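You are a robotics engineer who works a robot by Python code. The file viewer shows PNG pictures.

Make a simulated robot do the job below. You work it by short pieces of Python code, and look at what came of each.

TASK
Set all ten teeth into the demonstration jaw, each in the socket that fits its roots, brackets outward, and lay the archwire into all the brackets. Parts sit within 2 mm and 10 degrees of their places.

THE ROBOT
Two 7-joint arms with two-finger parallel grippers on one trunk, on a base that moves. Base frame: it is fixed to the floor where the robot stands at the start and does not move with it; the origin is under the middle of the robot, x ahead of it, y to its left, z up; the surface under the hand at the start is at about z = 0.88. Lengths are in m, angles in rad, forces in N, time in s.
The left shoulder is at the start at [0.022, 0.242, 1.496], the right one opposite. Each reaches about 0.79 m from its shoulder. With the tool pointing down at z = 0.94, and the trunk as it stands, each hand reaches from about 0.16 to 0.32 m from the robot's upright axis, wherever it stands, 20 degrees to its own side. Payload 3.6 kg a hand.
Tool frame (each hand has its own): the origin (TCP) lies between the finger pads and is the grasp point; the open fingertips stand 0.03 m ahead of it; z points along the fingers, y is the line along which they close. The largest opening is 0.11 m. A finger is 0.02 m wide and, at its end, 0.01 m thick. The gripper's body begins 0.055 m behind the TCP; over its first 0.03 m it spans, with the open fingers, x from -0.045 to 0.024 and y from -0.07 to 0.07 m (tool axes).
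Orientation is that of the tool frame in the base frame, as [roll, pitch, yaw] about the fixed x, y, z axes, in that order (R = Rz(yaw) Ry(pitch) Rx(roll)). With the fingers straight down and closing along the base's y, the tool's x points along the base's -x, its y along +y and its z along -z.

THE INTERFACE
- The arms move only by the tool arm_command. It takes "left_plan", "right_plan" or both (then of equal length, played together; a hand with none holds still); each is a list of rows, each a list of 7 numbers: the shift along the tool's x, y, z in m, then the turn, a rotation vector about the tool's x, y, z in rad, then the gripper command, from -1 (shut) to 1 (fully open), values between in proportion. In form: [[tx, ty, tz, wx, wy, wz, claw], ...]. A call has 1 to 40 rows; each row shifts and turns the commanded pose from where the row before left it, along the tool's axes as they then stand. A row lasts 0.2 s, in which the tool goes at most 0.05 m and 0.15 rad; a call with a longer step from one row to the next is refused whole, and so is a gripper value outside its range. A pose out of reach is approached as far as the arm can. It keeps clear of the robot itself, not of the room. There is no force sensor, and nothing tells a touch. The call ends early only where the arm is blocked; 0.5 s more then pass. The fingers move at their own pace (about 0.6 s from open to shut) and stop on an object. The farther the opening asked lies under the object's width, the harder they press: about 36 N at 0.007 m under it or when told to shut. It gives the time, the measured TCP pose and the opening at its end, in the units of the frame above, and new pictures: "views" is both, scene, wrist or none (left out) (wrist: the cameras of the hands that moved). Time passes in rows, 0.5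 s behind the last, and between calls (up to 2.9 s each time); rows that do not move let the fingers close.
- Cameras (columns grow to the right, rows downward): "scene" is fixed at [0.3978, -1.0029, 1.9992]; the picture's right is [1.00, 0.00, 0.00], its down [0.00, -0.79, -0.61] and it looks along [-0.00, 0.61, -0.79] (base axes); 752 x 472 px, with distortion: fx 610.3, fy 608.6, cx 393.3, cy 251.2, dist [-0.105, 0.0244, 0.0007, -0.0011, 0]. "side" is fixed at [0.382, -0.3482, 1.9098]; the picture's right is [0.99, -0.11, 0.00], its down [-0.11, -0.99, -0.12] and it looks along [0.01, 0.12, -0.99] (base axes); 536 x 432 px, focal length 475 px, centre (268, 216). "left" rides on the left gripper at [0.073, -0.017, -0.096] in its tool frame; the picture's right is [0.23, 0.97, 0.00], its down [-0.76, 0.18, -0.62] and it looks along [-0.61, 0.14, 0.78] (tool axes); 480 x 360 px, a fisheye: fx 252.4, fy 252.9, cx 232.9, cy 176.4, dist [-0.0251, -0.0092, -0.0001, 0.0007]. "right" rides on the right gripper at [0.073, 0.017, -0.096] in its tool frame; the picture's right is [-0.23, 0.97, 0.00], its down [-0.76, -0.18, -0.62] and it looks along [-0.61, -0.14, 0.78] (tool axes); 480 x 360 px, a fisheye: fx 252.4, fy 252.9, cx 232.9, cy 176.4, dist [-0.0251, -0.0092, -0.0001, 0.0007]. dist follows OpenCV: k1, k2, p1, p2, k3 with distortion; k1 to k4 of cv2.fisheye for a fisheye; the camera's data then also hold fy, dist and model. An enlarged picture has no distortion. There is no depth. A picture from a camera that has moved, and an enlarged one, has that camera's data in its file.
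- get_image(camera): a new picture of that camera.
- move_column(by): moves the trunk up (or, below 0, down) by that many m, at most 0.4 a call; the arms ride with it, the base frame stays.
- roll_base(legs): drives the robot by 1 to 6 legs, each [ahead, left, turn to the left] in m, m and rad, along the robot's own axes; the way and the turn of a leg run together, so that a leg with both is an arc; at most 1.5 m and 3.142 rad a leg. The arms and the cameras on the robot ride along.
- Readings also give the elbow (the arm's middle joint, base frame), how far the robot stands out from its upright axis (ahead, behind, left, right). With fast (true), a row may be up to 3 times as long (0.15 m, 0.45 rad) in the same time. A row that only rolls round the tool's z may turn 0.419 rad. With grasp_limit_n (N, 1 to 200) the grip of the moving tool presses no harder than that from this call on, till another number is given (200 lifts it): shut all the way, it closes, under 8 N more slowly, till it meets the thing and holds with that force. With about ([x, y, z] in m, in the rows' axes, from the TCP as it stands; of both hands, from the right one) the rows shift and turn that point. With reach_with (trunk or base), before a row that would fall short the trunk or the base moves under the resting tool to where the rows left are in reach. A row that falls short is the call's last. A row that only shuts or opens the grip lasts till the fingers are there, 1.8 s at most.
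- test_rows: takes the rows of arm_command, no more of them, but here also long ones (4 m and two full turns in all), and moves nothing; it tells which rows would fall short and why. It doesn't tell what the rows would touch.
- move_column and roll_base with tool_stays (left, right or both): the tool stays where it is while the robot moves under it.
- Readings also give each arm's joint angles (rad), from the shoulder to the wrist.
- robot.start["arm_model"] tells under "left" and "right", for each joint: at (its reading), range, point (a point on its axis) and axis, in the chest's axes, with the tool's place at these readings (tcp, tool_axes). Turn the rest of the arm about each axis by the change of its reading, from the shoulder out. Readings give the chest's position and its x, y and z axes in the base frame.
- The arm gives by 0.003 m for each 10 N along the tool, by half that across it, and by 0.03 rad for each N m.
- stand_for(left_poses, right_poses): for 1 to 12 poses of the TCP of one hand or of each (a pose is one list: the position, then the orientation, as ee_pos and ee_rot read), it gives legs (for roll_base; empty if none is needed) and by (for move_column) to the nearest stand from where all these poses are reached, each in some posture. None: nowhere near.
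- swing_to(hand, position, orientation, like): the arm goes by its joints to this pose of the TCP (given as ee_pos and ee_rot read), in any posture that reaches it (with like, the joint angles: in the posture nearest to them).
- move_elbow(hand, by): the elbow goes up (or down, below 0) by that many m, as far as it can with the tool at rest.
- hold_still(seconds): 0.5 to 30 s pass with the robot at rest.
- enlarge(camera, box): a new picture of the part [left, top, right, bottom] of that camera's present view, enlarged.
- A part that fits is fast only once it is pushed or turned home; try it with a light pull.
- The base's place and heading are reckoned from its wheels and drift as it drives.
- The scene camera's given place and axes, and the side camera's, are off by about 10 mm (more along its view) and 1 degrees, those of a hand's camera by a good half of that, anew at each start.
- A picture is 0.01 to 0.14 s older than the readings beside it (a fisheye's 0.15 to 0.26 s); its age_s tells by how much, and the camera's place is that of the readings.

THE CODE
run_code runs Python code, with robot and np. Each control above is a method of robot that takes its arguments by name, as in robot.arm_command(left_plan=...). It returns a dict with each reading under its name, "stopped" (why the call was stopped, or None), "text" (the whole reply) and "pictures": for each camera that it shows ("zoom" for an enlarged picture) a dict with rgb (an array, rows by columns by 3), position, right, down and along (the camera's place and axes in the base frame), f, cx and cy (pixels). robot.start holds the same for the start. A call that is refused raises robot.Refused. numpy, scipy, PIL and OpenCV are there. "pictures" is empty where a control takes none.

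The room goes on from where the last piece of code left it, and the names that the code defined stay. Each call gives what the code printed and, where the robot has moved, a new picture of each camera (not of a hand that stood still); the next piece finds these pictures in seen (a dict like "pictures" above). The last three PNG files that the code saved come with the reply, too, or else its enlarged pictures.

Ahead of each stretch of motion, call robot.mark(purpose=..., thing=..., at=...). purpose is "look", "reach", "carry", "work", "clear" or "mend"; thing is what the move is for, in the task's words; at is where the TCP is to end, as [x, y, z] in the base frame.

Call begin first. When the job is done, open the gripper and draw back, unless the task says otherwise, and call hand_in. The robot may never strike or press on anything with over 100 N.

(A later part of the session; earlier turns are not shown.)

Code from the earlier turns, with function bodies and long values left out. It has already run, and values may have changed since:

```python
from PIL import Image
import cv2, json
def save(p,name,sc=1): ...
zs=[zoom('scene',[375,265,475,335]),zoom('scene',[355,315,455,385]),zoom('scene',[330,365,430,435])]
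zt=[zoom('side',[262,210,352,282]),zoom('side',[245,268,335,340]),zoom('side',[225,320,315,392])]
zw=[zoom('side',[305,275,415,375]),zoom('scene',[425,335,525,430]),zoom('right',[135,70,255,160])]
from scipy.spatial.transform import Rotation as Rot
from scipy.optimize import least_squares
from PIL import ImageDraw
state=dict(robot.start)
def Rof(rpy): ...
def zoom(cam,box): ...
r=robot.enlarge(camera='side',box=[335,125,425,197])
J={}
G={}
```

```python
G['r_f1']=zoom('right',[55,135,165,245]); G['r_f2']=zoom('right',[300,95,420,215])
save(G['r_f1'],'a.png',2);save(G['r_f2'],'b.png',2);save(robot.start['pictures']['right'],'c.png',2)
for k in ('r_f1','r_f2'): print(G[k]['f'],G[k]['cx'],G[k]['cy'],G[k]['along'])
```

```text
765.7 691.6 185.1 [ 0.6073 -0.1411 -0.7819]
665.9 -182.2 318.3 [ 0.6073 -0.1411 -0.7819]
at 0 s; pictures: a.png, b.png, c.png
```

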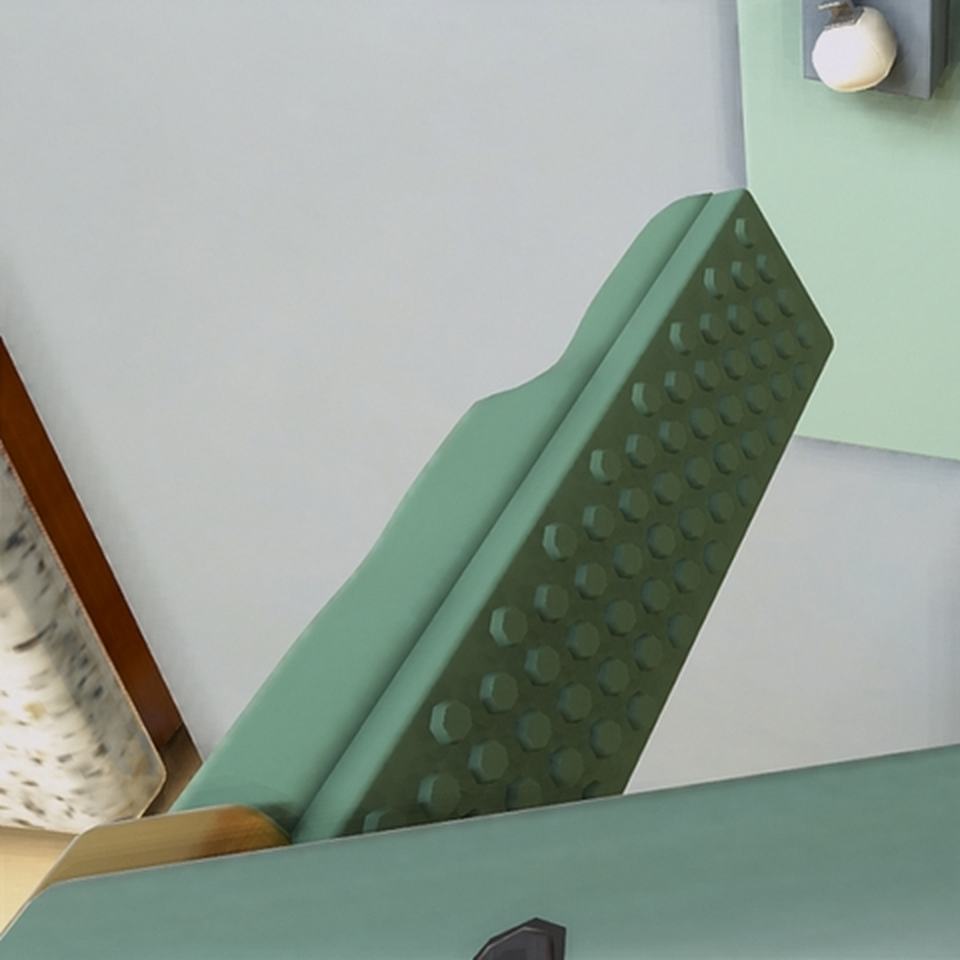

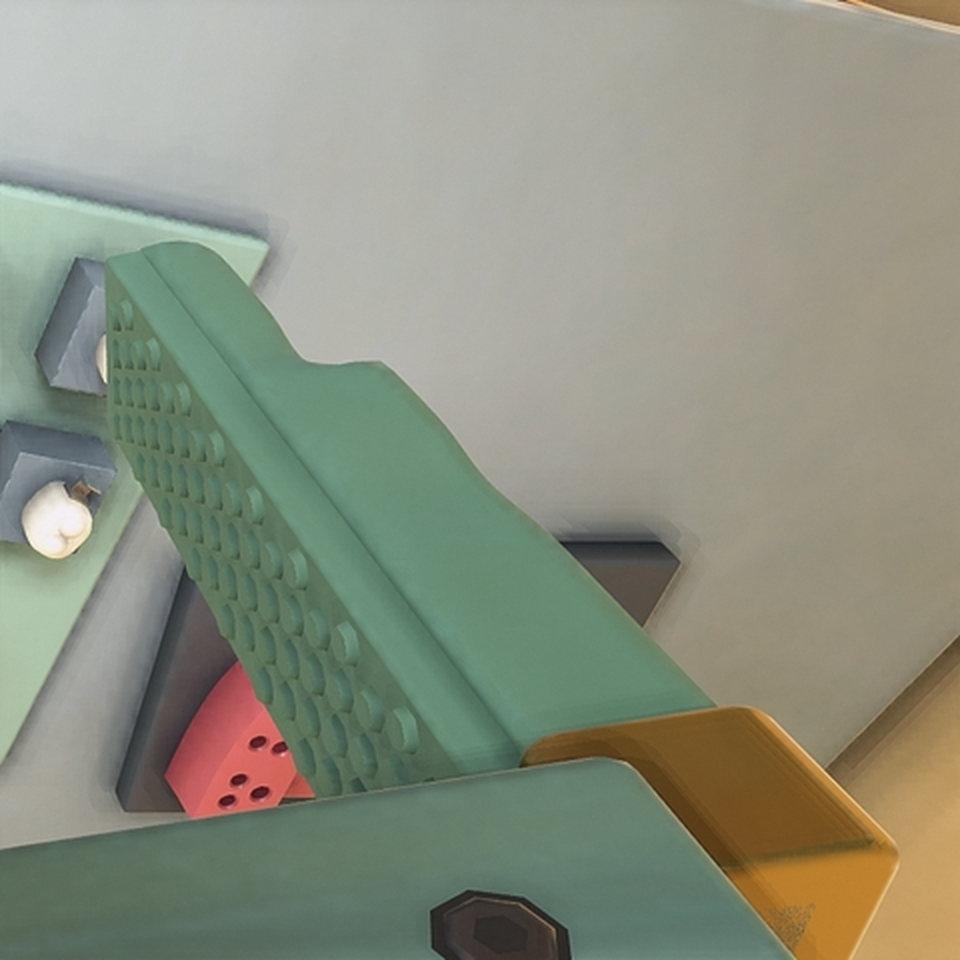

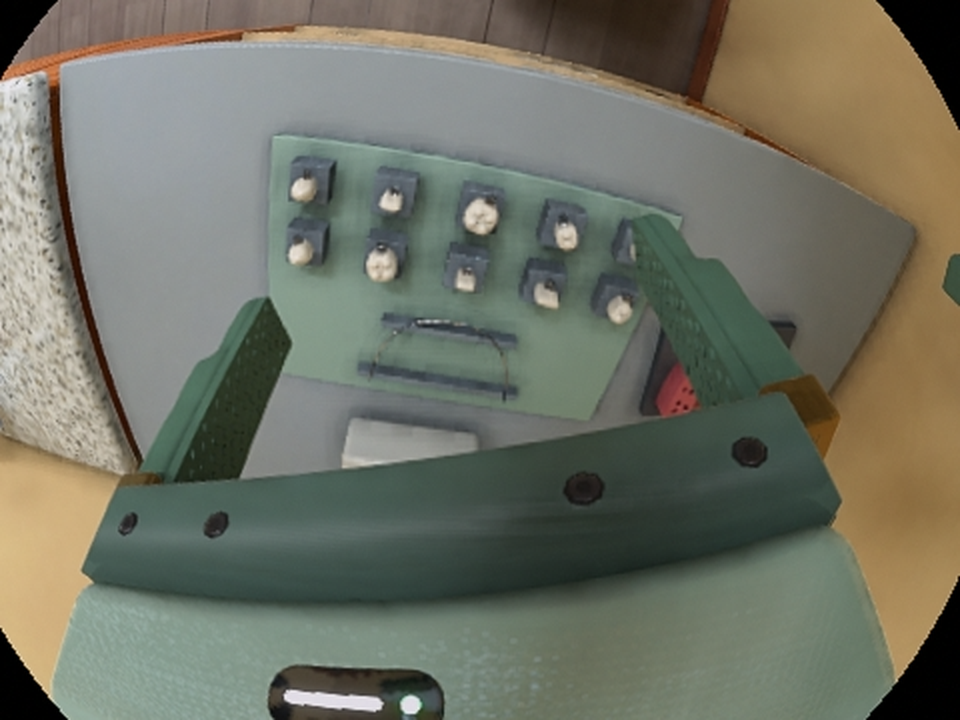

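```python
corr={c:np.zeros(6) for c in('scene','side','left','right')}
for z in zs: z['cam']='scene'
for z in zt: z['cam']='side'
def campose(p,cr=None):
    cr=corr if cr is None else cr
    R=np.stack([p['right'],p['down'],p['along']],1); U,_,Vt=np.linalg.svd(R); R=U@Vt
    c=cr[p['cam']]
    return p['position']+R@c[:3], R@Rot.from_rotvec(c[3:]).as_matrix()
def proj(p,X,cr=None):
    o,R=campose(p,cr); Y=(np.asarray(X,float)-o)@R
    return np.stack([p['cx']+p['f']*Y[...,0]/Y[...,2],p['cy']+p['f']*Y[...,1]/Y[...,2]],-1)
def ray(p,uv,cr=None):
    o,R=campose(p,cr); uv=np.asarray(uv,float)
    d=np.stack([(uv[...,0]-p['cx'])/p['f'],(uv[...,1]-p['cy'])/p['f'],np.ones(uv.shape[:-1])],-1)@R.T
    return o,d/np.linalg.norm(d,axis=-1,keepdims=True)
def onz(p,uv,z,cr=None):
    o,d=ray(p,uv,cr); return o+d*((z-o[2])/d[...,2])[...,None]
def tri(obs,cr=None):
    A=np.zeros((3,3));b=np.zeros(3)
    for p,uv in obs:
        o,d=ray(p,uv,cr); M=np.eye(3)-np.outer(d,d); A+=M;b+=M@o
    return np.linalg.solve(A,b)
O={}
def add(name,p,uv,sc): O.setdefault(name,[]).append((p,np.array(uv,float)/sc))
sc_c={0:(0,[(481,99),(634,156),(567,280),(412,222)]),1:(0,[(748,200),(902,258),(836,384),(679,325)]),2:(0,[(338,362),(492,421),(421,553),(263,494)]),3:(0,[(609,468),(767,530),(698,668),(536,606)]),
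4:(1,[(385,137),(542,202),(467,339),(305,277)]),5:(1,[(660,251),(822,316),(750,459),(584,394)]),7:(2,[(752,52),(916,122),(839,277),(671,205)]),8:(2,[(295,247),(460,322),(374,483),(205,408)]),9:(2,[(583,378),(753,453),(671,618),(498,542)])}
sd_c={0:(0,[(308,56),(496,119),(433,311),(245,247)]),1:(0,[(640,168),(832,234),(771,424),(577,360)]),2:(0,[(174,458),(364,523),(300,718),(108,654)]),3:(0,[(506,573),(702,636),(638,833),(441,768)]),
4:(1,[(237,178),(429,245),(364,440),(170,375)]),5:(1,[(571,293),(768,360),(706,557),(505,490)]),7:(2,[(671,94),(870,162),(807,364),(607,296)]),8:(2,[(190,402),(387,471),(319,676),(122,606)]),9:(2,[(532,522),(731,592),(666,798),(466,729)])}
for h in sc_c:
    for k in range(4):
        add(f'h{h}_{k}',zs[sc_c[h][0]],sc_c[h][1][k],1.5); add(f'h{h}_{k}',zt[sd_c[h][0]],sd_c[h][1][k],2)
for n in ['h0_0','h0_1','h0_2','h0_3','h4_0','h8_3','h9_2']:
    X=tri(O[n]); print(n,X,[ (proj(p,X)-uv).round(1) for p,uv in O[n]])
for i in range(2):
    p=robot.get_image(camera='right')['pictures']['right']; print(p['position'],p['along'])
H={}
H['r1']=zoom('right',[185,78,265,158]);H['r2']=zoom('right',[250,92,330,172]);H['l1']=zoom('left',[30,50,140,140])
save(H['r2'],'a.png',2);save(H['l1'],'b.png',2);save(J['scene'],'c.png',1.5)
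```

```text
h0_0 [ 0.444  -0.226   0.9051] [array([-16.5,   0.8]), array([15., -2.])]
h0_1 [ 0.4765 -0.241   0.9045] [array([-17.9,   1.2]), array([16.2, -2.3])]
h0_2 [ 0.461  -0.274   0.9056] [array([-17.9,   1. ]), array([16. , -2.2])]
h0_3 [ 0.4285 -0.2589  0.9057] [array([-16.1,   0.6]), array([14.5, -1.9])]
h4_0 [ 0.3793 -0.3637  0.9075] [array([-18.3,   0. ]), array([16. , -1.9])]
h8_3 [ 0.2988 -0.5335  0.909 ] [array([-18.3,  -0.7]), array([15.2, -2. ])]
h9_2 [ 0.3878 -0.5754  0.9099] [array([-18.9,   0.1]), array([15.4, -2. ])]
[ 0.2239 -0.3557  1.3108] [ 0.6073 -0.1411 -0.7819]
[ 0.2239 -0.3557  1.3108] [ 0.6073 -0.1411 -0.7819]
at 0 s; pictures: a.png, b.png, c.png
```

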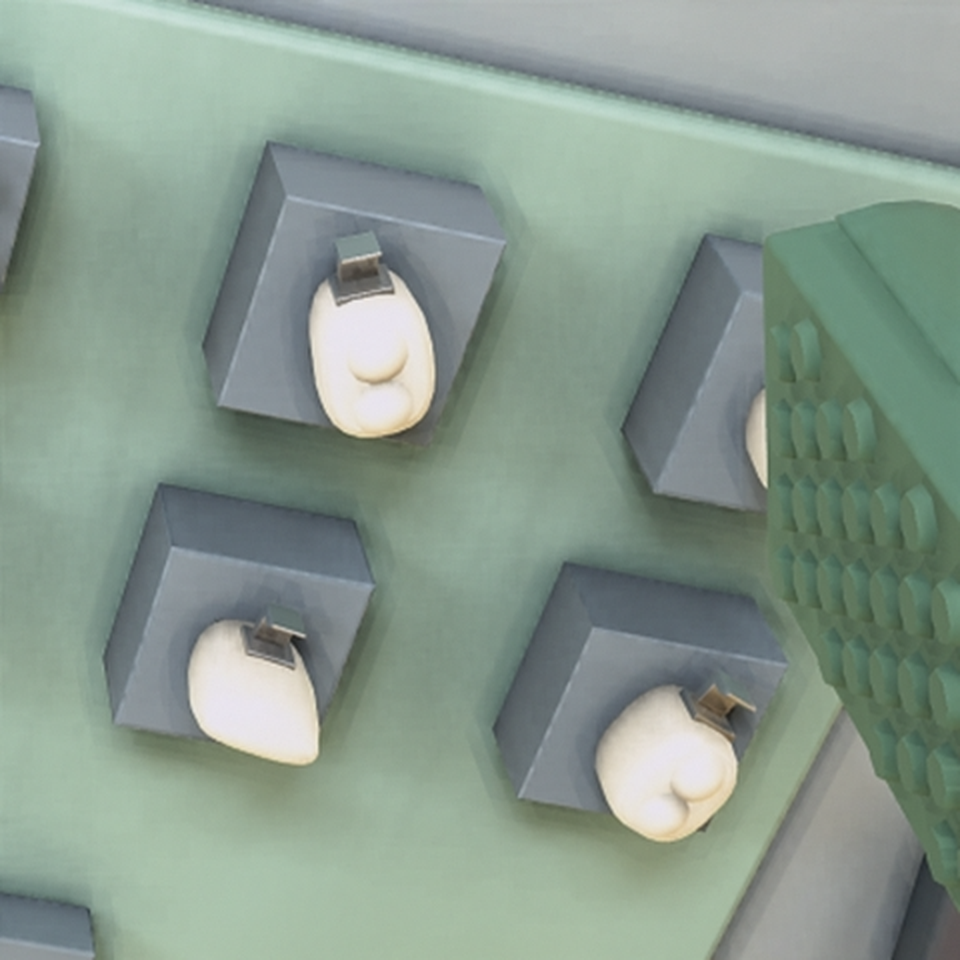

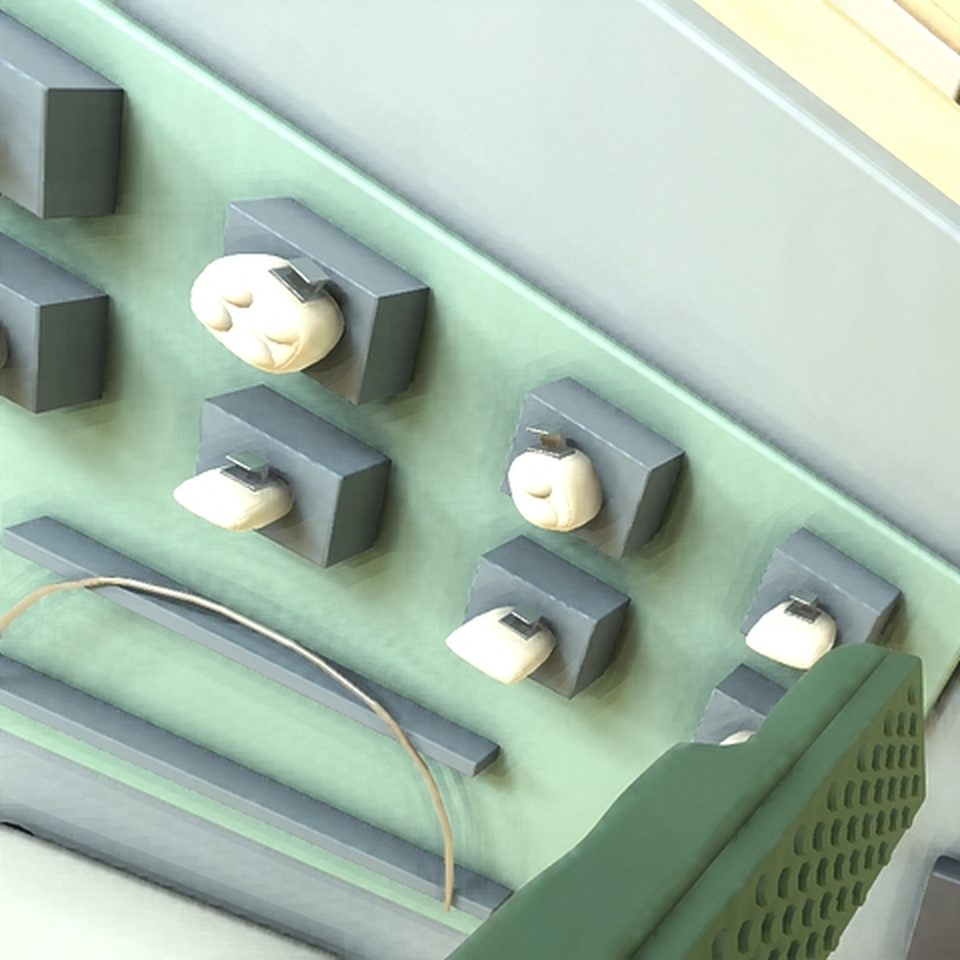

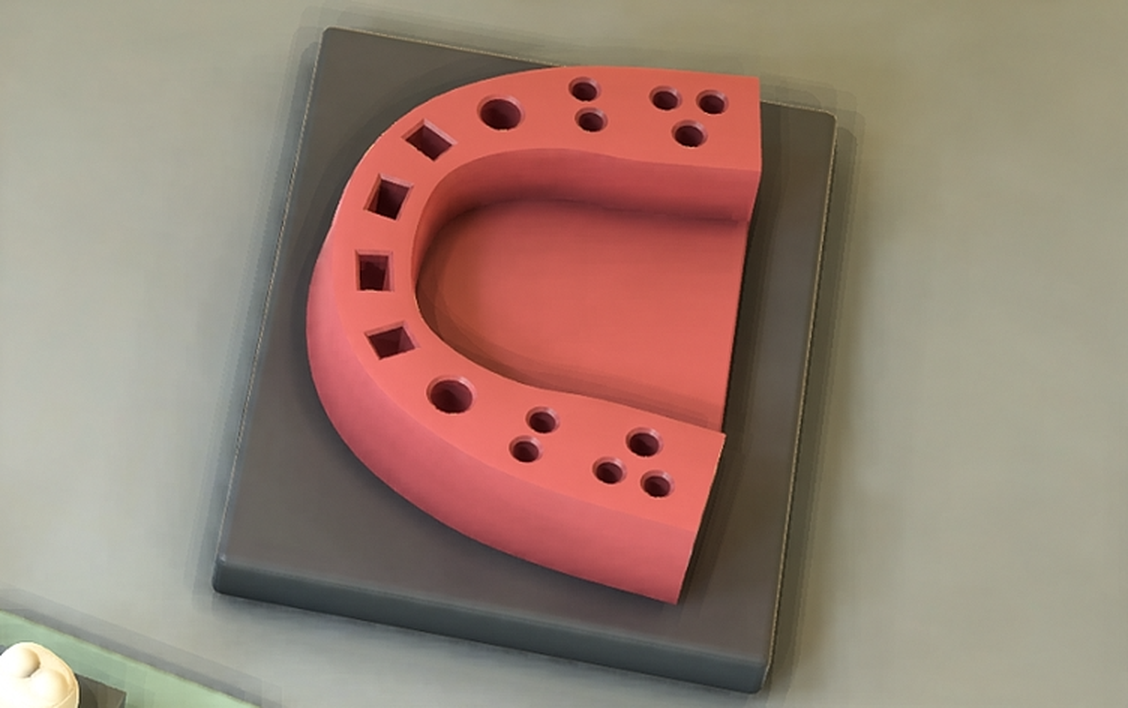

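```python
zw[0]['cam']='side';zw[1]['cam']='scene';zw[2]['cam']='right'
def addH(p,d,sc=2):
    for h,v in d.items():
        for k,uv in v.items(): add(f'h{h}_{k}',p,uv,sc)
addH(H['r2'],{2:{3:(287,196),0:(505,241),1:(428,446),2:(218,405)},3:{3:(171,546),0:(374,584),2:(114,723)},1:{3:(591,629),0:(787,663),2:(519,798),1:(706,832)},0:{3:(742,293),2:(655,493)}})
addH(zw[2],{8:{3:(104,222),0:(277,252),1:(268,414),2:(107,384)},9:{3:(111,490),0:(267,519),1:(261,650),2:(114,626)},4:{3:(784,366),0:(940,398),2:(757,512)},5:{3:(730,610),0:(877,637),1:(846,757),2:(711,734)},7:{3:(431,551),0:(578,578),1:(558,705),2:(419,681)}})
addH(H['l1'],{4:{0:(378,296),1:(356,404),3:(230,203)},5:{0:(342,476),1:(327,568),3:(204,402)},2:{0:(652,468),1:(621,559),3:(528,391)},3:{0:(599,617),1:(571,699),3:(481,556)},0:{0:(884,617),3:(776,553)}})
for n,uv in {'jC+':(473,320),'jPb+':(593,263),'jPl+':(605,320),'jM1+':(712,267),'jM2+':(780,267),'jMl+':(748,331),'jL+0':(364,345),'jL+1':(411,384),'jL+2':(381,423),'jL+3':(331,381),'jI+0':(303,454),'jI+1':(353,467),'jI+2':(333,537),'jI+3':(283,522),'jI-0':(275,597),'jI-1':(328,595),'jI-2':(332,669),'jI-3':(277,671),'jL-0':(294,749),'jL-1':(353,720),'jL-2':(374,765),'jL-3':(318,793)}.items(): add(n,J['side_a'],uv,2)
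for n,uv in {'jC-':(421,459),'jPl-':(553,490),'jPb-':(532,544),'jMl-':(698,513),'jM1-':(649,568),'jM2-':(717,585)}.items(): add(n,J['side_b'],uv,2)
for n,uv in {'jC+':(500,113),'jPb+':(584,89),'jPl+':(591,120),'jM1+':(666,98),'jM2+':(712,101),'jMl+':(690,133),'jL+0':(427,119),'jL+1':(458,139),'jL+2':(434,160),'jL+3':(402,138),'jI+0':(380,173),'jI+1':(413,181),'jI+2':(399,221),'jI+3':(366,212),'jI-0':(356,250),'jI-1':(392,250),'jI-2':(392,291),'jI-3':(355,291),'jL-0':(366,335),'jL-1':(405,322),'jL-2':(416,348),'jL-3':(379,362),'jC-':(451,395),'jPl-':(542,419),'jPb-':(525,449),'jMl-':(644,441),'jM1-':(609,470),'jM2-':(657,484)}.items(): add(n,J['scene'],uv,1.5)
for n,uv in {'jC-':(263,454),'jPb-':(183,497),'jPl-':(225,520),'jM1-':(155,556),'jM2-':(137,588),'jMl-':(195,591),'jC+':(664,585),'jPl+':(643,652),'jPb+':(686,657),'jM1+':(663,712),'jI-0':(481,418),'jI-1':(476,452),'jI-2':(416,442),'jI-3':(421,409)}.items(): add(n,J['left'],uv,2)
for n,uv in {'jC-':None,'jPb-':(258,743),'jM1-':(238,780),'jM2-':(227,801),'jMl-':(260,793)}.items():
    if uv: add(n,G['r_f2'],uv,2)
TP={h:(np.array(robot.start[h+'_ee_pos']),Rof(robot.start[h+'_ee_rot'])) for h in('left','right')}
names=list(O); X0=np.array([tri(O[n]) for n in names])
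cams=['scene','side','left','right']
def res(x,verbose=False):
    cr={c:x[6*i:6*i+6] for i,c in enumerate(cams)}; zh,zj,sa,sy,sz=x[24:29]; P=x[29:].reshape(-1,2); r=[]
    for n,xy in zip(names,P):
        X=np.array([*xy,zh if n[0]=='h' else zj])
        for p,uv in O[n]:
            e=(proj(p,X,cr)-uv)/0.7; r+=list(e)
            if verbose and np.abs(e).max()>2.5: print(n,p['cam'],e)
    def T(h,v): return TP[h][0]+TP[h][1]@np.array(v)
    for p,h,v,uv,sc,s in [(G['r_f1'],'right',(0.01,-0.055,0.03),(749,188),2,4),(G['r_f1'],'right',(-0.01,-0.055,0.03),(835,343),2,4),(G['r_f2'],'right',(0.01,0.055,0.03),(105,258),2,4),
        (G['scene_r'],'right',(sa,sy,sz),(536,432),1.5,2),(G['scene_r'],'right',(-sa,sy,sz),(594,432),1.5,2),(G['scene_l'],'left',(sa,sy,sz),(527,397),1.5,2),(G['scene_l'],'left',(-sa,sy,sz),(573,397),1.5,2),(G['side_l'],'left',(sa,sy,sz),(509,651),2,2),(G['side_l'],'left',(-sa,sy,sz),(601,640),2,2),
        (G['scene_r'],'right',(0,-0.064,0.029),(602,640),1.5,4),(G['scene_l'],'left',(0,-0.064,0.029),(565,620),1.5,4),(G['side_l'],'left',(0,-0.064,0.029),(612,775),2,4)]:
        e=(proj(p,T(h,v),cr)-np.array(uv)/sc); r+=list(e/s)
        if verbose: print(p['cam'],h,e)
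    for c in cams:
        s=1 if c in('scene','side') else 0.55
        r+=list(cr[c][:3]/(0.008*s))+list(cr[c][3:]/(0.012*s))
    return np.array(r)
x0=np.concatenate([np.zeros(24),[0.905,0.93,0.006,-0.07,-0.04],X0[:,:2].ravel()])
s=least_squares(res,x0,loss='soft_l1',x_scale=0.001); res(s.x,True)
for i,c in enumerate(cams): corr[c]=s.x[6*i:6*i+6].copy(); print(c,corr[c])
print(s.x[24:29],s.cost,len(s.fun))
PT={n:np.array([*xy,s.x[24] if n[0]=='h' else s.x[25]]) for n,xy in zip(names,s.x[29:].reshape(-1,2))}
for h in sc_c:
    Q=np.array([PT[f'h{h}_{k}'] for k in range(4)]); print(h,Q.mean(0),np.linalg.norm(Q-np.roll(Q,1,0),axis=1),np.degrees(np.arctan2(*(Q[1]-Q[0]+Q[2]-Q[3])[1::-1])))
for n in names:
    if n[0]=='j': print(n,PT[n])
```

```text
h0_3 scene [2.8325 0.3063]
h0_3 left [ 0.4304 -2.6422]
h3_0 scene [-2.7469  0.1954]
h3_0 left [-1.4294  2.8718]
h5_3 right [ 3.7208 -0.7438]
h5_3 left [ 0.4294 -3.443 ]
h8_0 right [-2.212   3.7309]
jL+1 scene [-0.8535  2.7815]
jI-0 left [-0.0506  2.9487]
right right [-0.2194 -1.9096]
right right [2.4181 1.3647]
right right [-3.3113 -0.6081]
scene right [ 0.5488 -0.1184]
scene right [ 0.0891 -0.1392]
scene left [0.4352 0.0295]
scene left [ 0.7533 -0.0164]
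side left [-0.3125 -0.1276]
side left [-0.0761  0.4094]
scene right [-0.1529 -3.2617]
scene left [-0.2558 -3.8312]
side left [-2.0261  0.6453]
scene [ 0.0076 -0.0047  0.0116  0.0046 -0.0114 -0.0001]
side [ 0.0055 -0.0096  0.0095  0.0025 -0.0029 -0.0041]
left [ 0.      0.0034 -0.0021 -0.0072  0.0262  0.0114]
right [ 0.0063  0.0011 -0.0015  0.0117 -0.0018 -0.0009]
[ 0.9086  0.9182  0.0055 -0.0684 -0.0462] 109.67563340349326 432
0 [ 0.4505 -0.2381  0.9086] [0.0358 0.0356 0.0357 0.0355] -24.905908131151808
1 [ 0.5066 -0.2645  0.9086] [0.0359 0.0359 0.0356 0.0357] -24.689779465680317
2 [ 0.4186 -0.3064  0.9086] [0.036  0.0354 0.0359 0.0357] -24.644401228754415
3 [ 0.4748 -0.3327  0.9086] [0.036  0.0359 0.0363 0.0359] -24.491556227846075
4 [ 0.3868 -0.3745  0.9086] [0.0359 0.0355 0.0352 0.0356] -24.62896507282324
5 [ 0.4429 -0.4006  0.9086] [0.036  0.0357 0.0355 0.0359] -24.19186089596348
7 [ 0.4111 -0.4689  0.9086] [0.0359 0.0359 0.0357 0.0359] -24.793094195659105
8 [ 0.323  -0.511   0.9086] [0.0362 0.0359 0.0358 0.0358] -25.123487880342637
9 [ 0.3793 -0.5373  0.9086] [0.036  0.0357 0.0357 0.0358] -24.709450510804782
jC+ [ 0.6377 -0.0803  0.9182]
jPb+ [ 0.6604 -0.0722  0.9182]
jPl+ [ 0.661  -0.0827  0.9182]
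jM1+ [ 0.6813 -0.0752  0.9182]
jM2+ [ 0.6932 -0.0765  0.9182]
jMl+ [ 0.686  -0.0874  0.9182]
jL+0 [ 0.6181 -0.0826  0.9182]
jL+1 [ 0.6255 -0.0903  0.9182]
jL+2 [ 0.619  -0.0968  0.9182]
jL+3 [ 0.6113 -0.0886  0.9182]
jI+0 [ 0.6046 -0.101   0.9182]
jI+1 [ 0.6129 -0.1041  0.9182]
jI+2 [ 0.6079 -0.1166  0.9182]
jI+3 [ 0.5997 -0.1131  0.9182]
jI-0 [ 0.5962 -0.1262  0.9182]
jI-1 [ 0.6054 -0.1266  0.9182]
jI-2 [ 0.6045 -0.1399  0.9182]
jI-3 [ 0.5949 -0.1394  0.9182]
jL-0 [ 0.5962 -0.1537  0.9182]
jL-1 [ 0.6068 -0.1496  0.9182]
jL-2 [ 0.6092 -0.1579  0.9182]
jL-3 [ 0.599  -0.162   0.9182]
jC- [ 0.6159 -0.1727  0.9182]
jPl- [ 0.638  -0.1806  0.9182]
jPb- [ 0.6329 -0.1898  0.9182]
jMl- [ 0.6626 -0.1874  0.9182]
jM1- [ 0.6528 -0.1963  0.9182]
jM2- [ 0.6642 -0.2005  0.9182]
at 0 s; pictures: none, as the robot has not moved
```

```python
def rawproj(p,X,cr=None):
    o,R=campose(p,cr); Y=(np.asarray(X,float)-o)@R
    x,y=Y[...,0]/Y[...,2],Y[...,1]/Y[...,2]
    if p.get('model')=='fisheye':
        r=np.hypot(x,y); th=np.arctan(r); k=p['dist']; td=th*(1+k[0]*th**2+k[1]*th**4+k[2]*th**6+k[3]*th**8); s=td/np.maximum(r,1e-9); x,y=x*s,y*s
    elif p.get('model')=='radial':
        k=p['dist']; r2=x*x+y*y; s=1+k[0]*r2+k[1]*r2*r2
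        x,y=x*s+2*k[2]*x*y+k[3]*(r2+2*x*x), y*s+k[2]*(r2+2*y*y)+2*k[3]*x*y
    return np.stack([p['cx']+p['f']*x,p['cy']+p.get('fy',p['f'])*y],-1)
def raw(cam):
    p=robot.get_image(camera=cam)['pictures'][cam]; p['cam']=cam; return p
def zoom_at(cam,X,half=None,base=None):
    b=raw(cam) if base is None else base
    u,v=rawproj(b,X); Hh,W=b['rgb'].shape[:2]
    hw,hh={'scene':(62,39),'side':(44,36)}.get(cam,(36,36)) if half is None else (half,half*(1 if cam in('left','right') else Hh/W))
    box=[max(0,u-hw),max(0,v-hh),min(W,u+hw),min(Hh,v+hh)]
    return zoom(cam,box)
def crop(p,X,size,out=320,overlay=None):
    # square crop of `size` metres around X, returns PIL image and mapping
    o,R=campose(p); uv=proj(p,X); dist=((X-o)@R)[2]; h=size/2*p['f']/dist; sc=out/(2*h)
    M=np.array([[sc,0,-(uv[0]-h)*sc+0.5*sc-0.5],[0,sc,-(uv[1]-h)*sc+0.5*sc-0.5]])
    im=Image.fromarray(cv2.warpAffine(p['rgb'],M,(out,out),flags=cv2.INTER_CUBIC))
    if overlay:
        d=ImageDraw.Draw(im)
        for L,col in overlay:
            q=(proj(p,np.atleast_2d(L))-(uv-h))*sc-0.5
            if len(q)==1: d.ellipse([q[0,0]-2,q[0,1]-2,q[0,0]+2,q[0,1]+2],outline=col)
            else: d.line([tuple(a) for a in q],fill=col,width=1)
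    return im
def sheet(ims,n,name):
    w,h=ims[0].size; S=Image.new('RGB',(w*n,h*((len(ims)+n-1)//n)))
    for i,im in enumerate(ims): S.paste(im,((i%n)*w,(i//n)*h))
    S.save(name)
HC={h:np.array([PT[f'h{h}_{k}'] for k in range(4)]).mean(0) for h in sc_c}; HC[6]=(HC[4]+HC[8])/2
B={c:raw(c) for c in cams}
TZ={}
for h in range(10):
    for c in cams:
        TZ[h,c]=zoom_at(c,HC[h]+[0,0,0.012],base=B[c])
print([ (c,TZ[3,c]['f']) for c in cams])
sheet([crop(TZ[h,c],HC[h]+[0,0,0.012],0.05,360) for h in (0,3,5) for c in cams],4,'a.png')
sheet([crop(TZ[h,c],HC[h]+[0,0,0.012],0.05,360) for h in (6,8,9) for c in cams],4,'b.png')
sheet([crop(TZ[h,c],HC[h]+[0,0,0.012],0.05,360) for h in (1,2,4,7) for c in cams],4,'c.png')
```

```text
[('scene', 3651.7), ('side', 2848.7), ('left', 813.2), ('right', 1583.6)]
at 0 s; pictures: a.png, b.png, c.png
```

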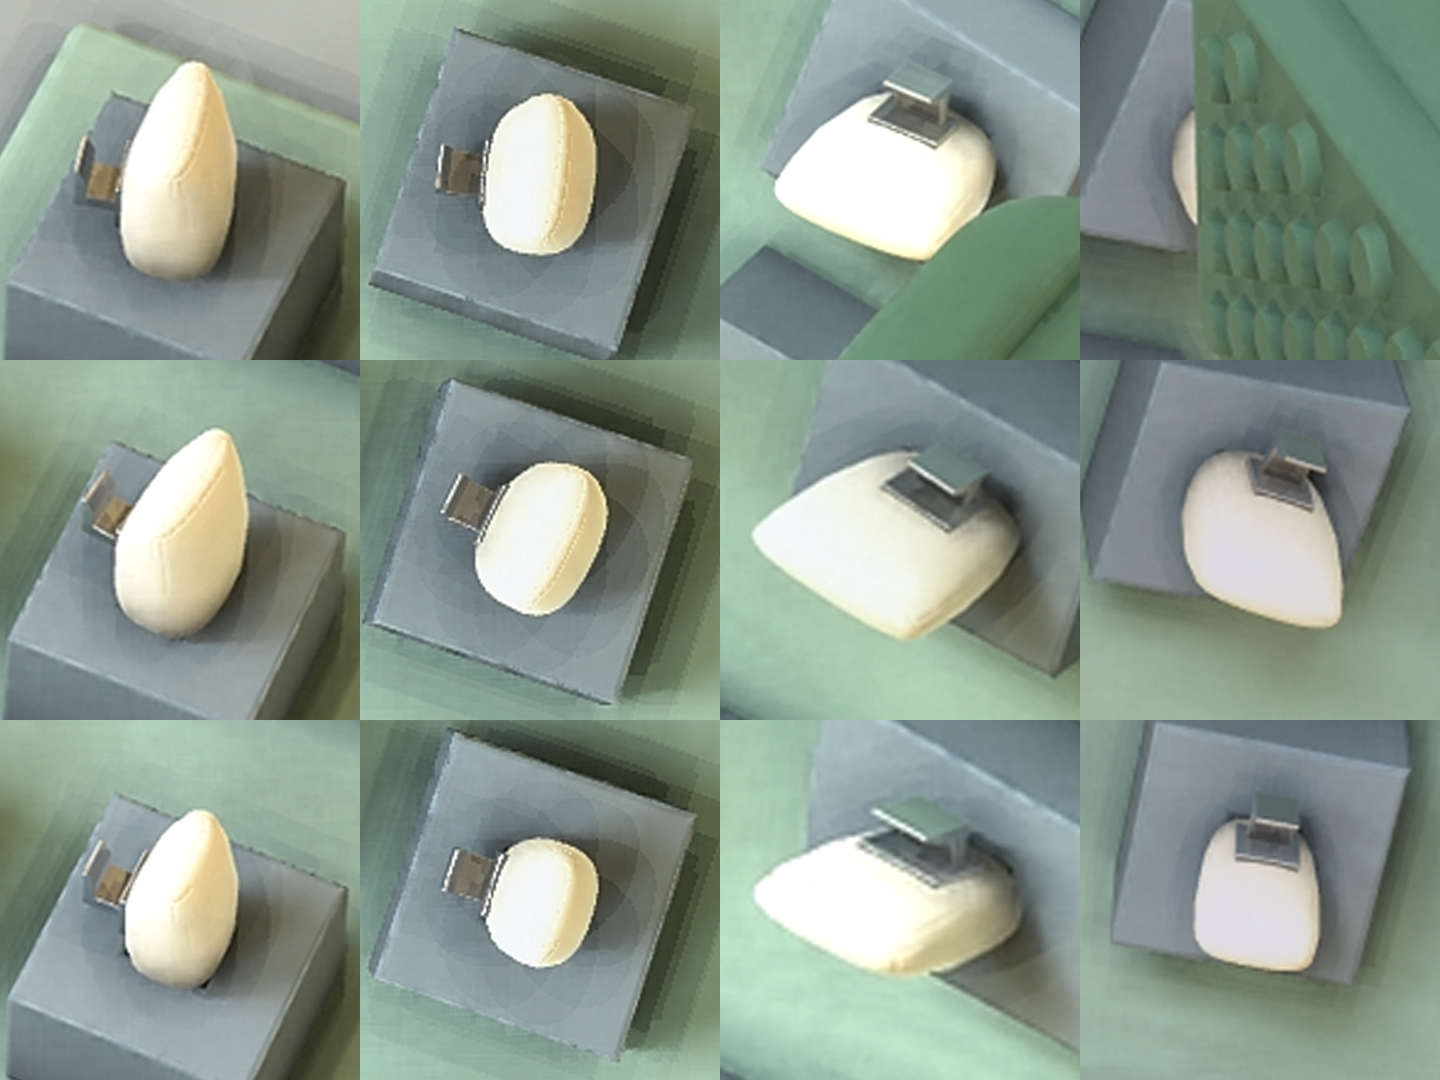

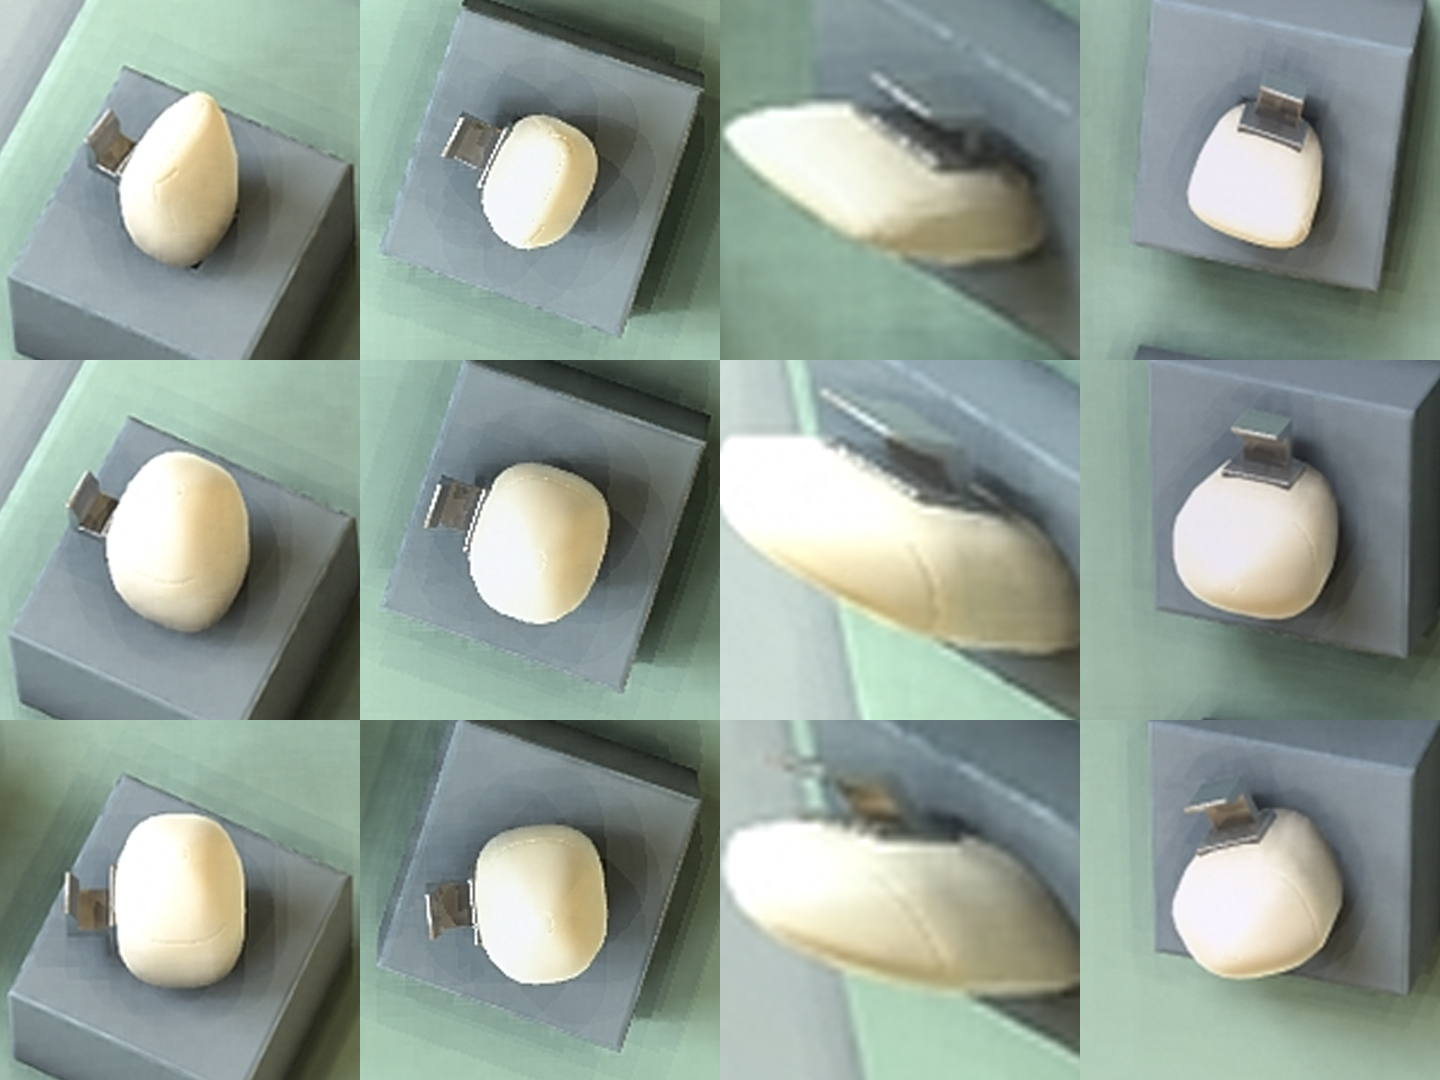

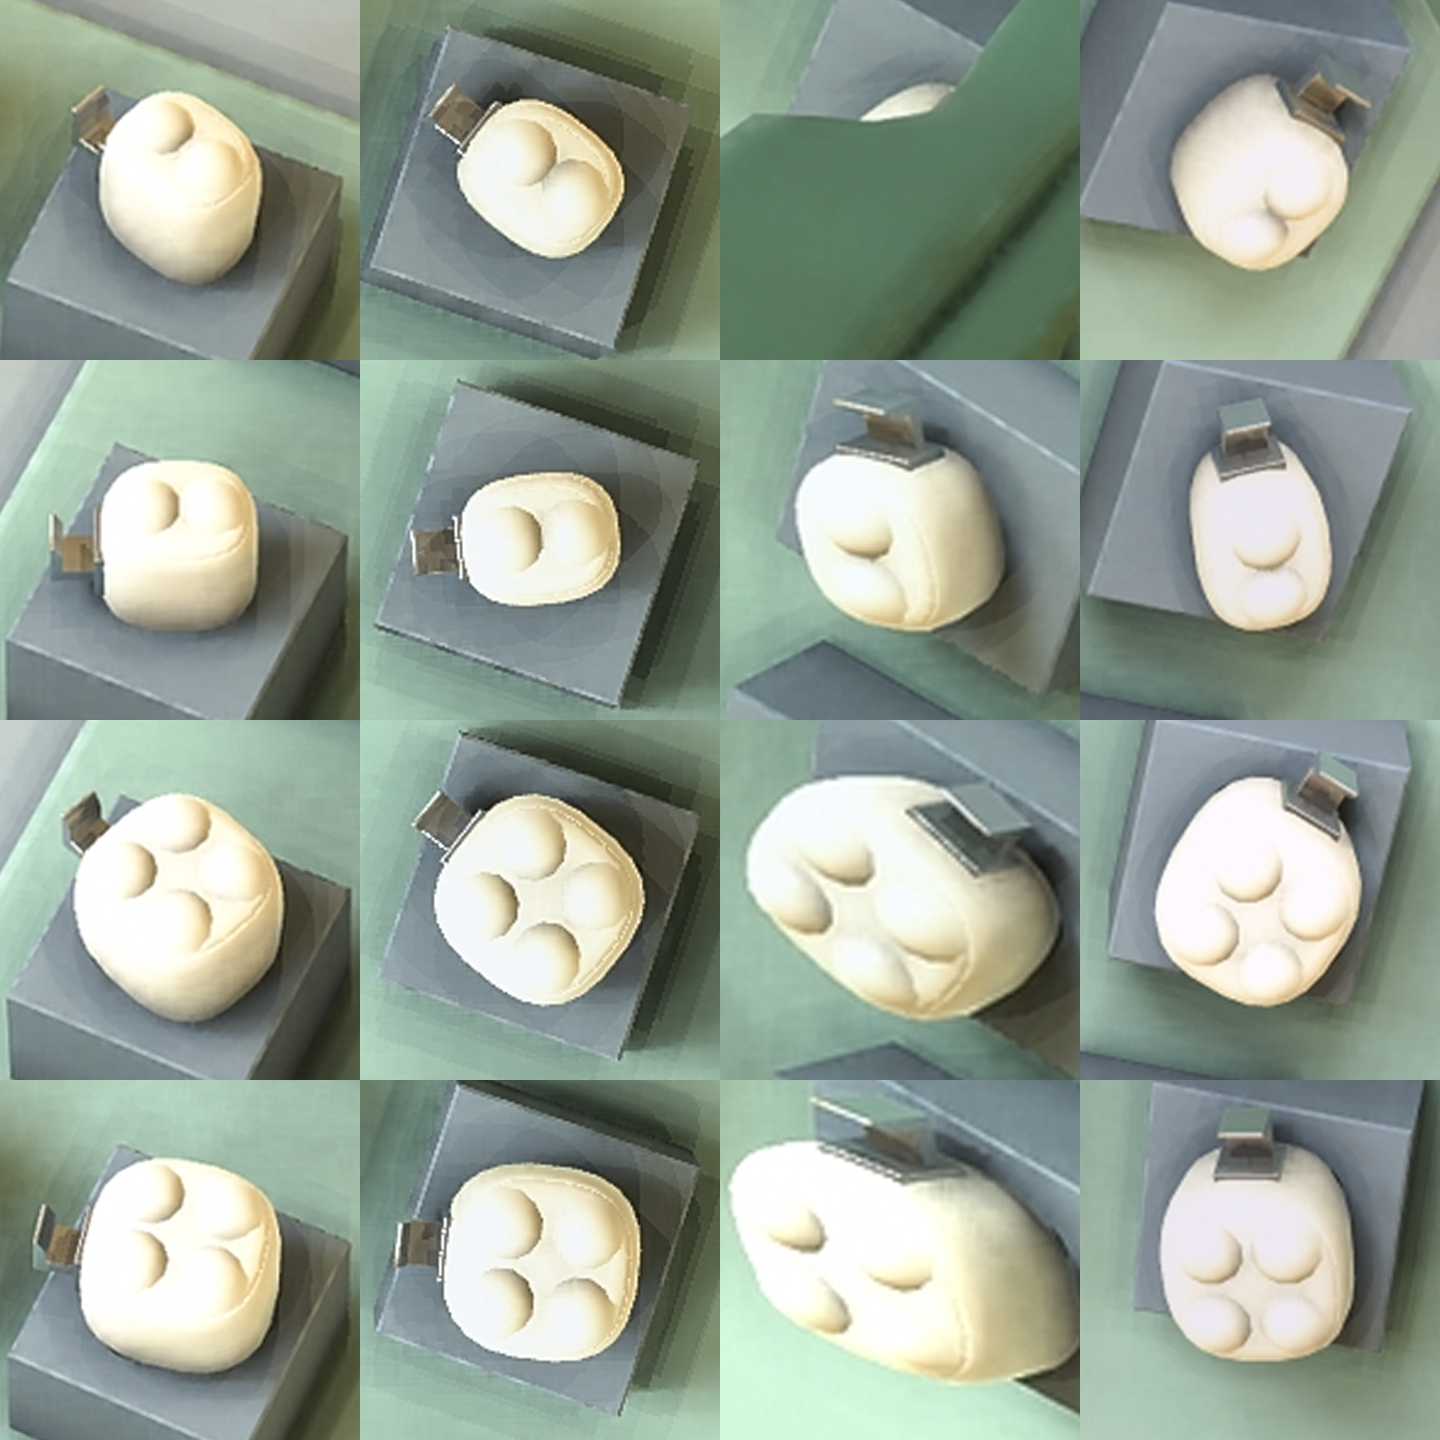

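```python
from scipy import ndimage as ndi
def crownmask(p,X,up=3):
    rgb=cv2.resize(p['rgb'],None,fx=up,fy=up,interpolation=cv2.INTER_CUBIC).astype(float)
    Rr,Gg,Bb=rgb[...,0],rgb[...,1],rgb[...,2]
    m=((Rr>178)&(Rr>Gg-4))|((Rr>125)&(Rr-Bb>14)&(Rr>Gg+2))
    m=cv2.morphologyEx(m.astype(np.uint8),cv2.MORPH_OPEN,cv2.getStructuringElement(cv2.MORPH_ELLIPSE,(8*up+1,8*up+1)))
    lab,n=ndi.label(m); u,v=(proj(p,X)*up).astype(int); l=lab[v,u]
    if l==0: return None
    c=max(cv2.findContours((lab==l).astype(np.uint8),cv2.RETR_EXTERNAL,cv2.CHAIN_APPROX_NONE)[0],key=len)[:,0,:]
    return (c+0.5)/up
ANG=np.linspace(0,2*np.pi,48,endpoint=False); DIRS=np.stack([np.cos(ANG),np.sin(ANG)],1)
def Rz(a): return Rot.from_rotvec([0,0,a]).as_matrix()
th=np.linspace(0,2*np.pi,48,endpoint=False)
LV=np.array([0,0.12,0.3,0.5,0.7,0.88,1.0])
def crown(sh,rings=False):
    Hh,n=sh[0],sh[1]; a=sh[2:9]; b=sh[9:16]
    cx=np.sign(np.cos(th))*np.abs(np.cos(th))**(2/n); sy=np.sign(np.sin(th))*np.abs(np.sin(th))**(2/n)
    P=np.stack([b[:,None]*cx,a[:,None]*sy,np.repeat((LV*Hh)[:,None],len(th),1)],-1)*1e-3   # x = bracket direction
    return P if rings else P.reshape(-1,3)
kinds={'I':(0,3),'L':(5,6),'C':(8,9),'P':(1,2),'M':(4,7)}
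yaw0={0:170,1:138,2:180,3:148,4:135,5:163,6:152,7:172,8:157,9:180}
good={0:['scene','side'],3:cams,5:cams,6:['scene','side','right'],8:['scene','side','right'],9:['scene','side','right'],1:['scene','side','right'],2:cams,4:cams,7:['scene','side','right']}
SH={};TPOSE={};CT={}
for h in range(10):
    for c in good[h]: CT[h,c]=crownmask(TZ[h,c],HC[h]+[0,0,0.014])
for k,hs in kinds.items():
    a0,b0={'I':(11,7.5),'L':(9,7.5),'C':(10.5,9),'P':(9,11),'M':(13.5,13.5)}[k]
    sh0=np.concatenate([[26,2.8],a0*np.array([.7,.85,1,1,1,.9,.7]),b0*np.array([.7,.9,1,.95,.8,.6,.3] if k in'ILC' else [.7,.85,1,1,1,.9,.7])])
    def f(x):
        P=crown(x[:16]); r=[]
        for i,h in enumerate(hs):
            q=x[16+3*i:19+3*i]; W=P@Rz(np.radians(q[2])).T+HC[h]+[q[0]*1e-3,q[1]*1e-3,0]
            for c in good[h]:
                if CT[h,c] is None: continue
                r+=list((proj(TZ[h,c],W)@DIRS.T).max(0)-(CT[h,c]@DIRS.T).max(0))
            r+=[(q[2]-yaw0[h])*0.1]
        r+=list(np.diff(x[2:9],2)*0.4)+list(np.diff(x[9:16],2)*0.4)
        return np.array(r)
    s=least_squares(f,np.concatenate([sh0,[0,0,yaw0[hs[0]],0,0,yaw0[hs[1]]]]),loss='soft_l1')
    SH[k]=s.x[:16]
    for i,h in enumerate(hs): TPOSE[h]=s.x[16+3*i:19+3*i]
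    print(k,'H,n',s.x[:2].round(1),'w',(2*s.x[2:9]).round(1),'d',(2*s.x[9:16]).round(1),s.x[16:].round(1),np.sqrt((s.fun**2).mean()).round(2))
KIND={h:k for k,hs in kinds.items() for h in hs}
def ov(h):
    q=TPOSE[h]; P=crown(SH[KIND[h]],True)@Rz(np.radians(q[2])).T+HC[h]+[q[0]*1e-3,q[1]*1e-3,0]
    return [(np.vstack([r,r[:1]]),'red') for r in P]
sheet([crop(TZ[h,c],HC[h]+[0,0,0.012],0.05,300,ov(h)) for h in (3,5,8,2,4) for c in cams],4,'a.png')
```

```text
I H,n [29.3  2.6] w [15.8 18.7 19.9 20.9 20.6 20.8 15.6] d [ 9.2 13.4 13.7 14.4 12.4  6.9  1.9] [  0.4  -0.  168.    0.3  -0.2 146.6] 2.47
L H,n [26.   3.7] w [11.1 15.3 14.2 12.8 14.6 16.5 11.1] d [ 4.5 10.5 14.1 14.8 12.5  6.4  1. ] [  0.5  -0.6 153.7   0.1  -0.3 147.5] 1.19
C H,n [24.1  3.6] w [13.  15.8 16.9 17.3 14.9 17.2 10.4] d [10.8 14.  16.7 17.5 17.3 12.3  4.9] [  0.1  -0.2 159.7   0.3  -0.3 180.6] 2.29
P H,n [24.5  2.7] w [13.5 16.4 15.8 15.9 17.2 12.4  8.4] d [17.1 19.3 21.3 21.5 21.  15.9 11.2] [  0.6   0.1 131.1   0.5   0.2 175.7] 3.83
M H,n [21.9  2.9] w [19.6 22.7 25.1 24.5 24.1 23.  20.3] d [19.  23.2 26.6 26.7 26.8 21.8 17.8] [  0.   -0.1 135.2   0.4  -0.4 168.5] 3.1
at 0 s; pictures: a.png
```

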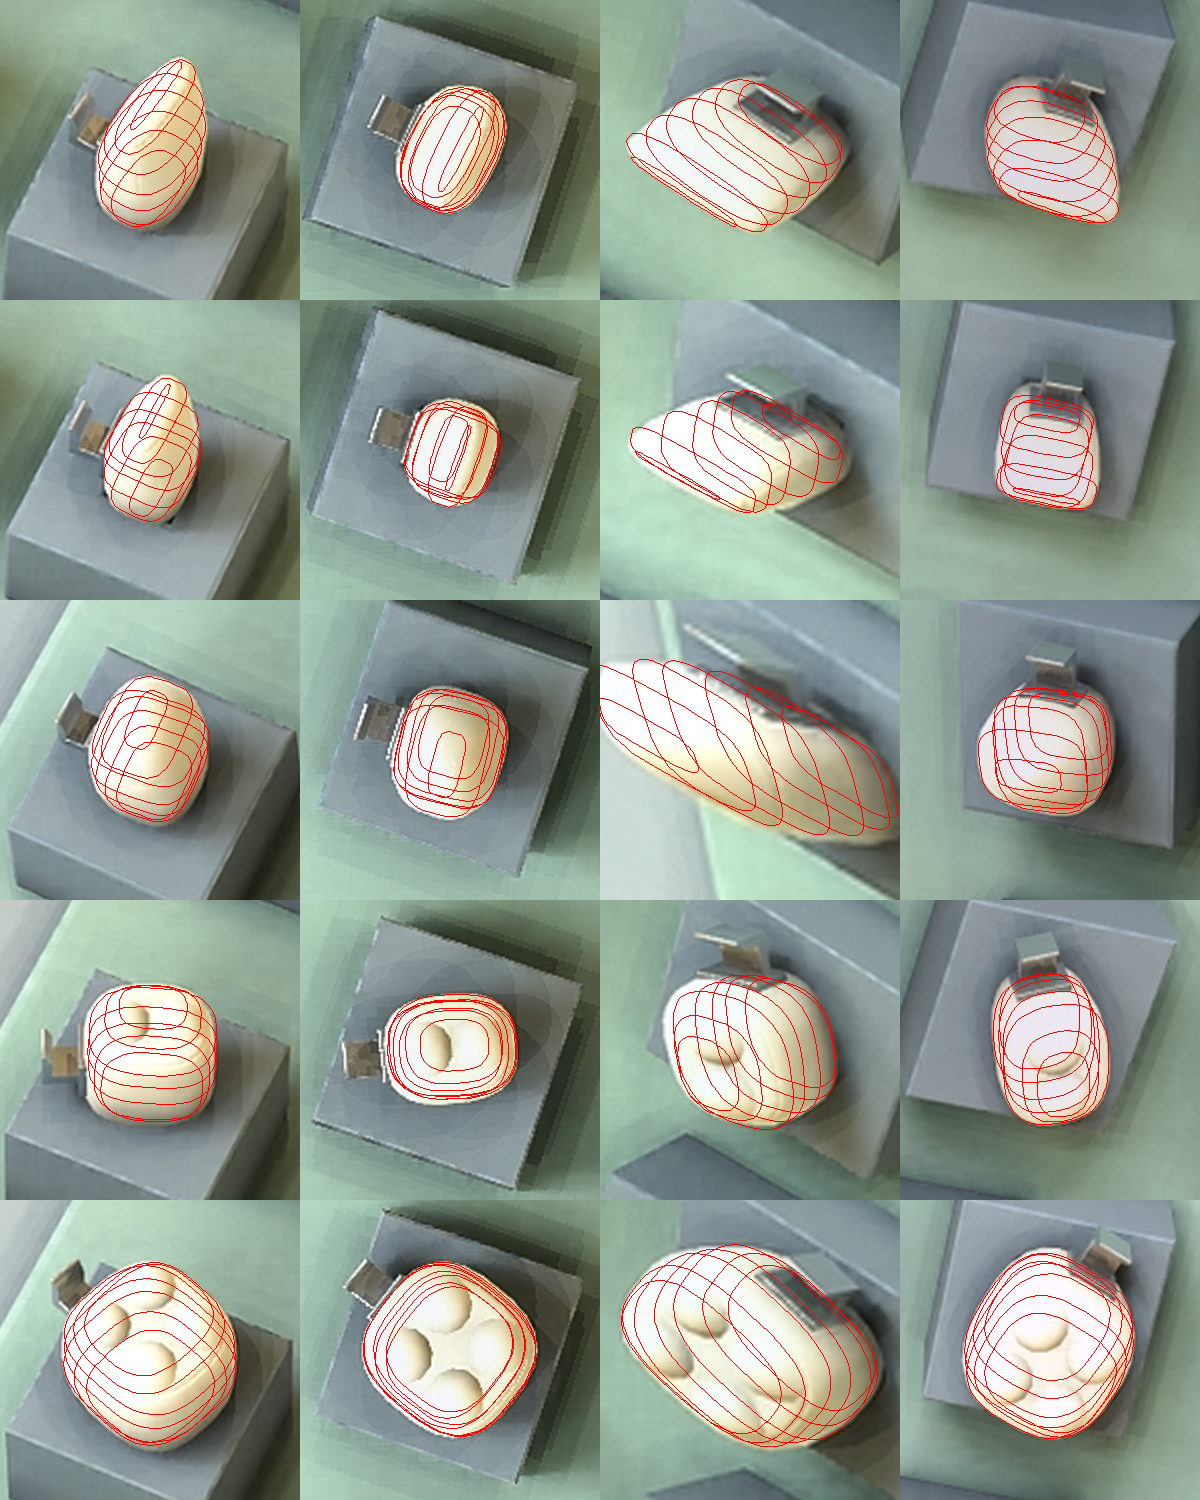

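```python
def tf(h,v,yaw=None):
    a=np.radians(TPOSE[h][2] if yaw is None else yaw); return HC[h]+np.array(v)*1e-3@Rz(a).T
ims=[];CR={}
for h,d,y in((5,11,163),(2,15,180),(9,13,180)):
    for c in cams:
        X=tf(h,[d,0,9],y); 
        if c in('left','right'): TZ[h,c,'b']=zoom_at(c,X,half=14,base=B[c])
        else: TZ[h,c,'b']=TZ[h,c]
        ims.append(crop(TZ[h,c,'b'],X,0.022,400)); CR[h,c]=(TZ[h,c,'b'],X,0.022,400)
sheet(ims,4,'a.png')
def uncrop(cr,uv):
    p,X,size,out=cr; o,R=campose(p); c=proj(p,X); dist=((X-o)@R)[2]; h=size/2*p['f']/dist
    return c-h+(np.array(uv,float)%out)*(2*h/out)
```

```text
at 0 s; pictures: a.png
```

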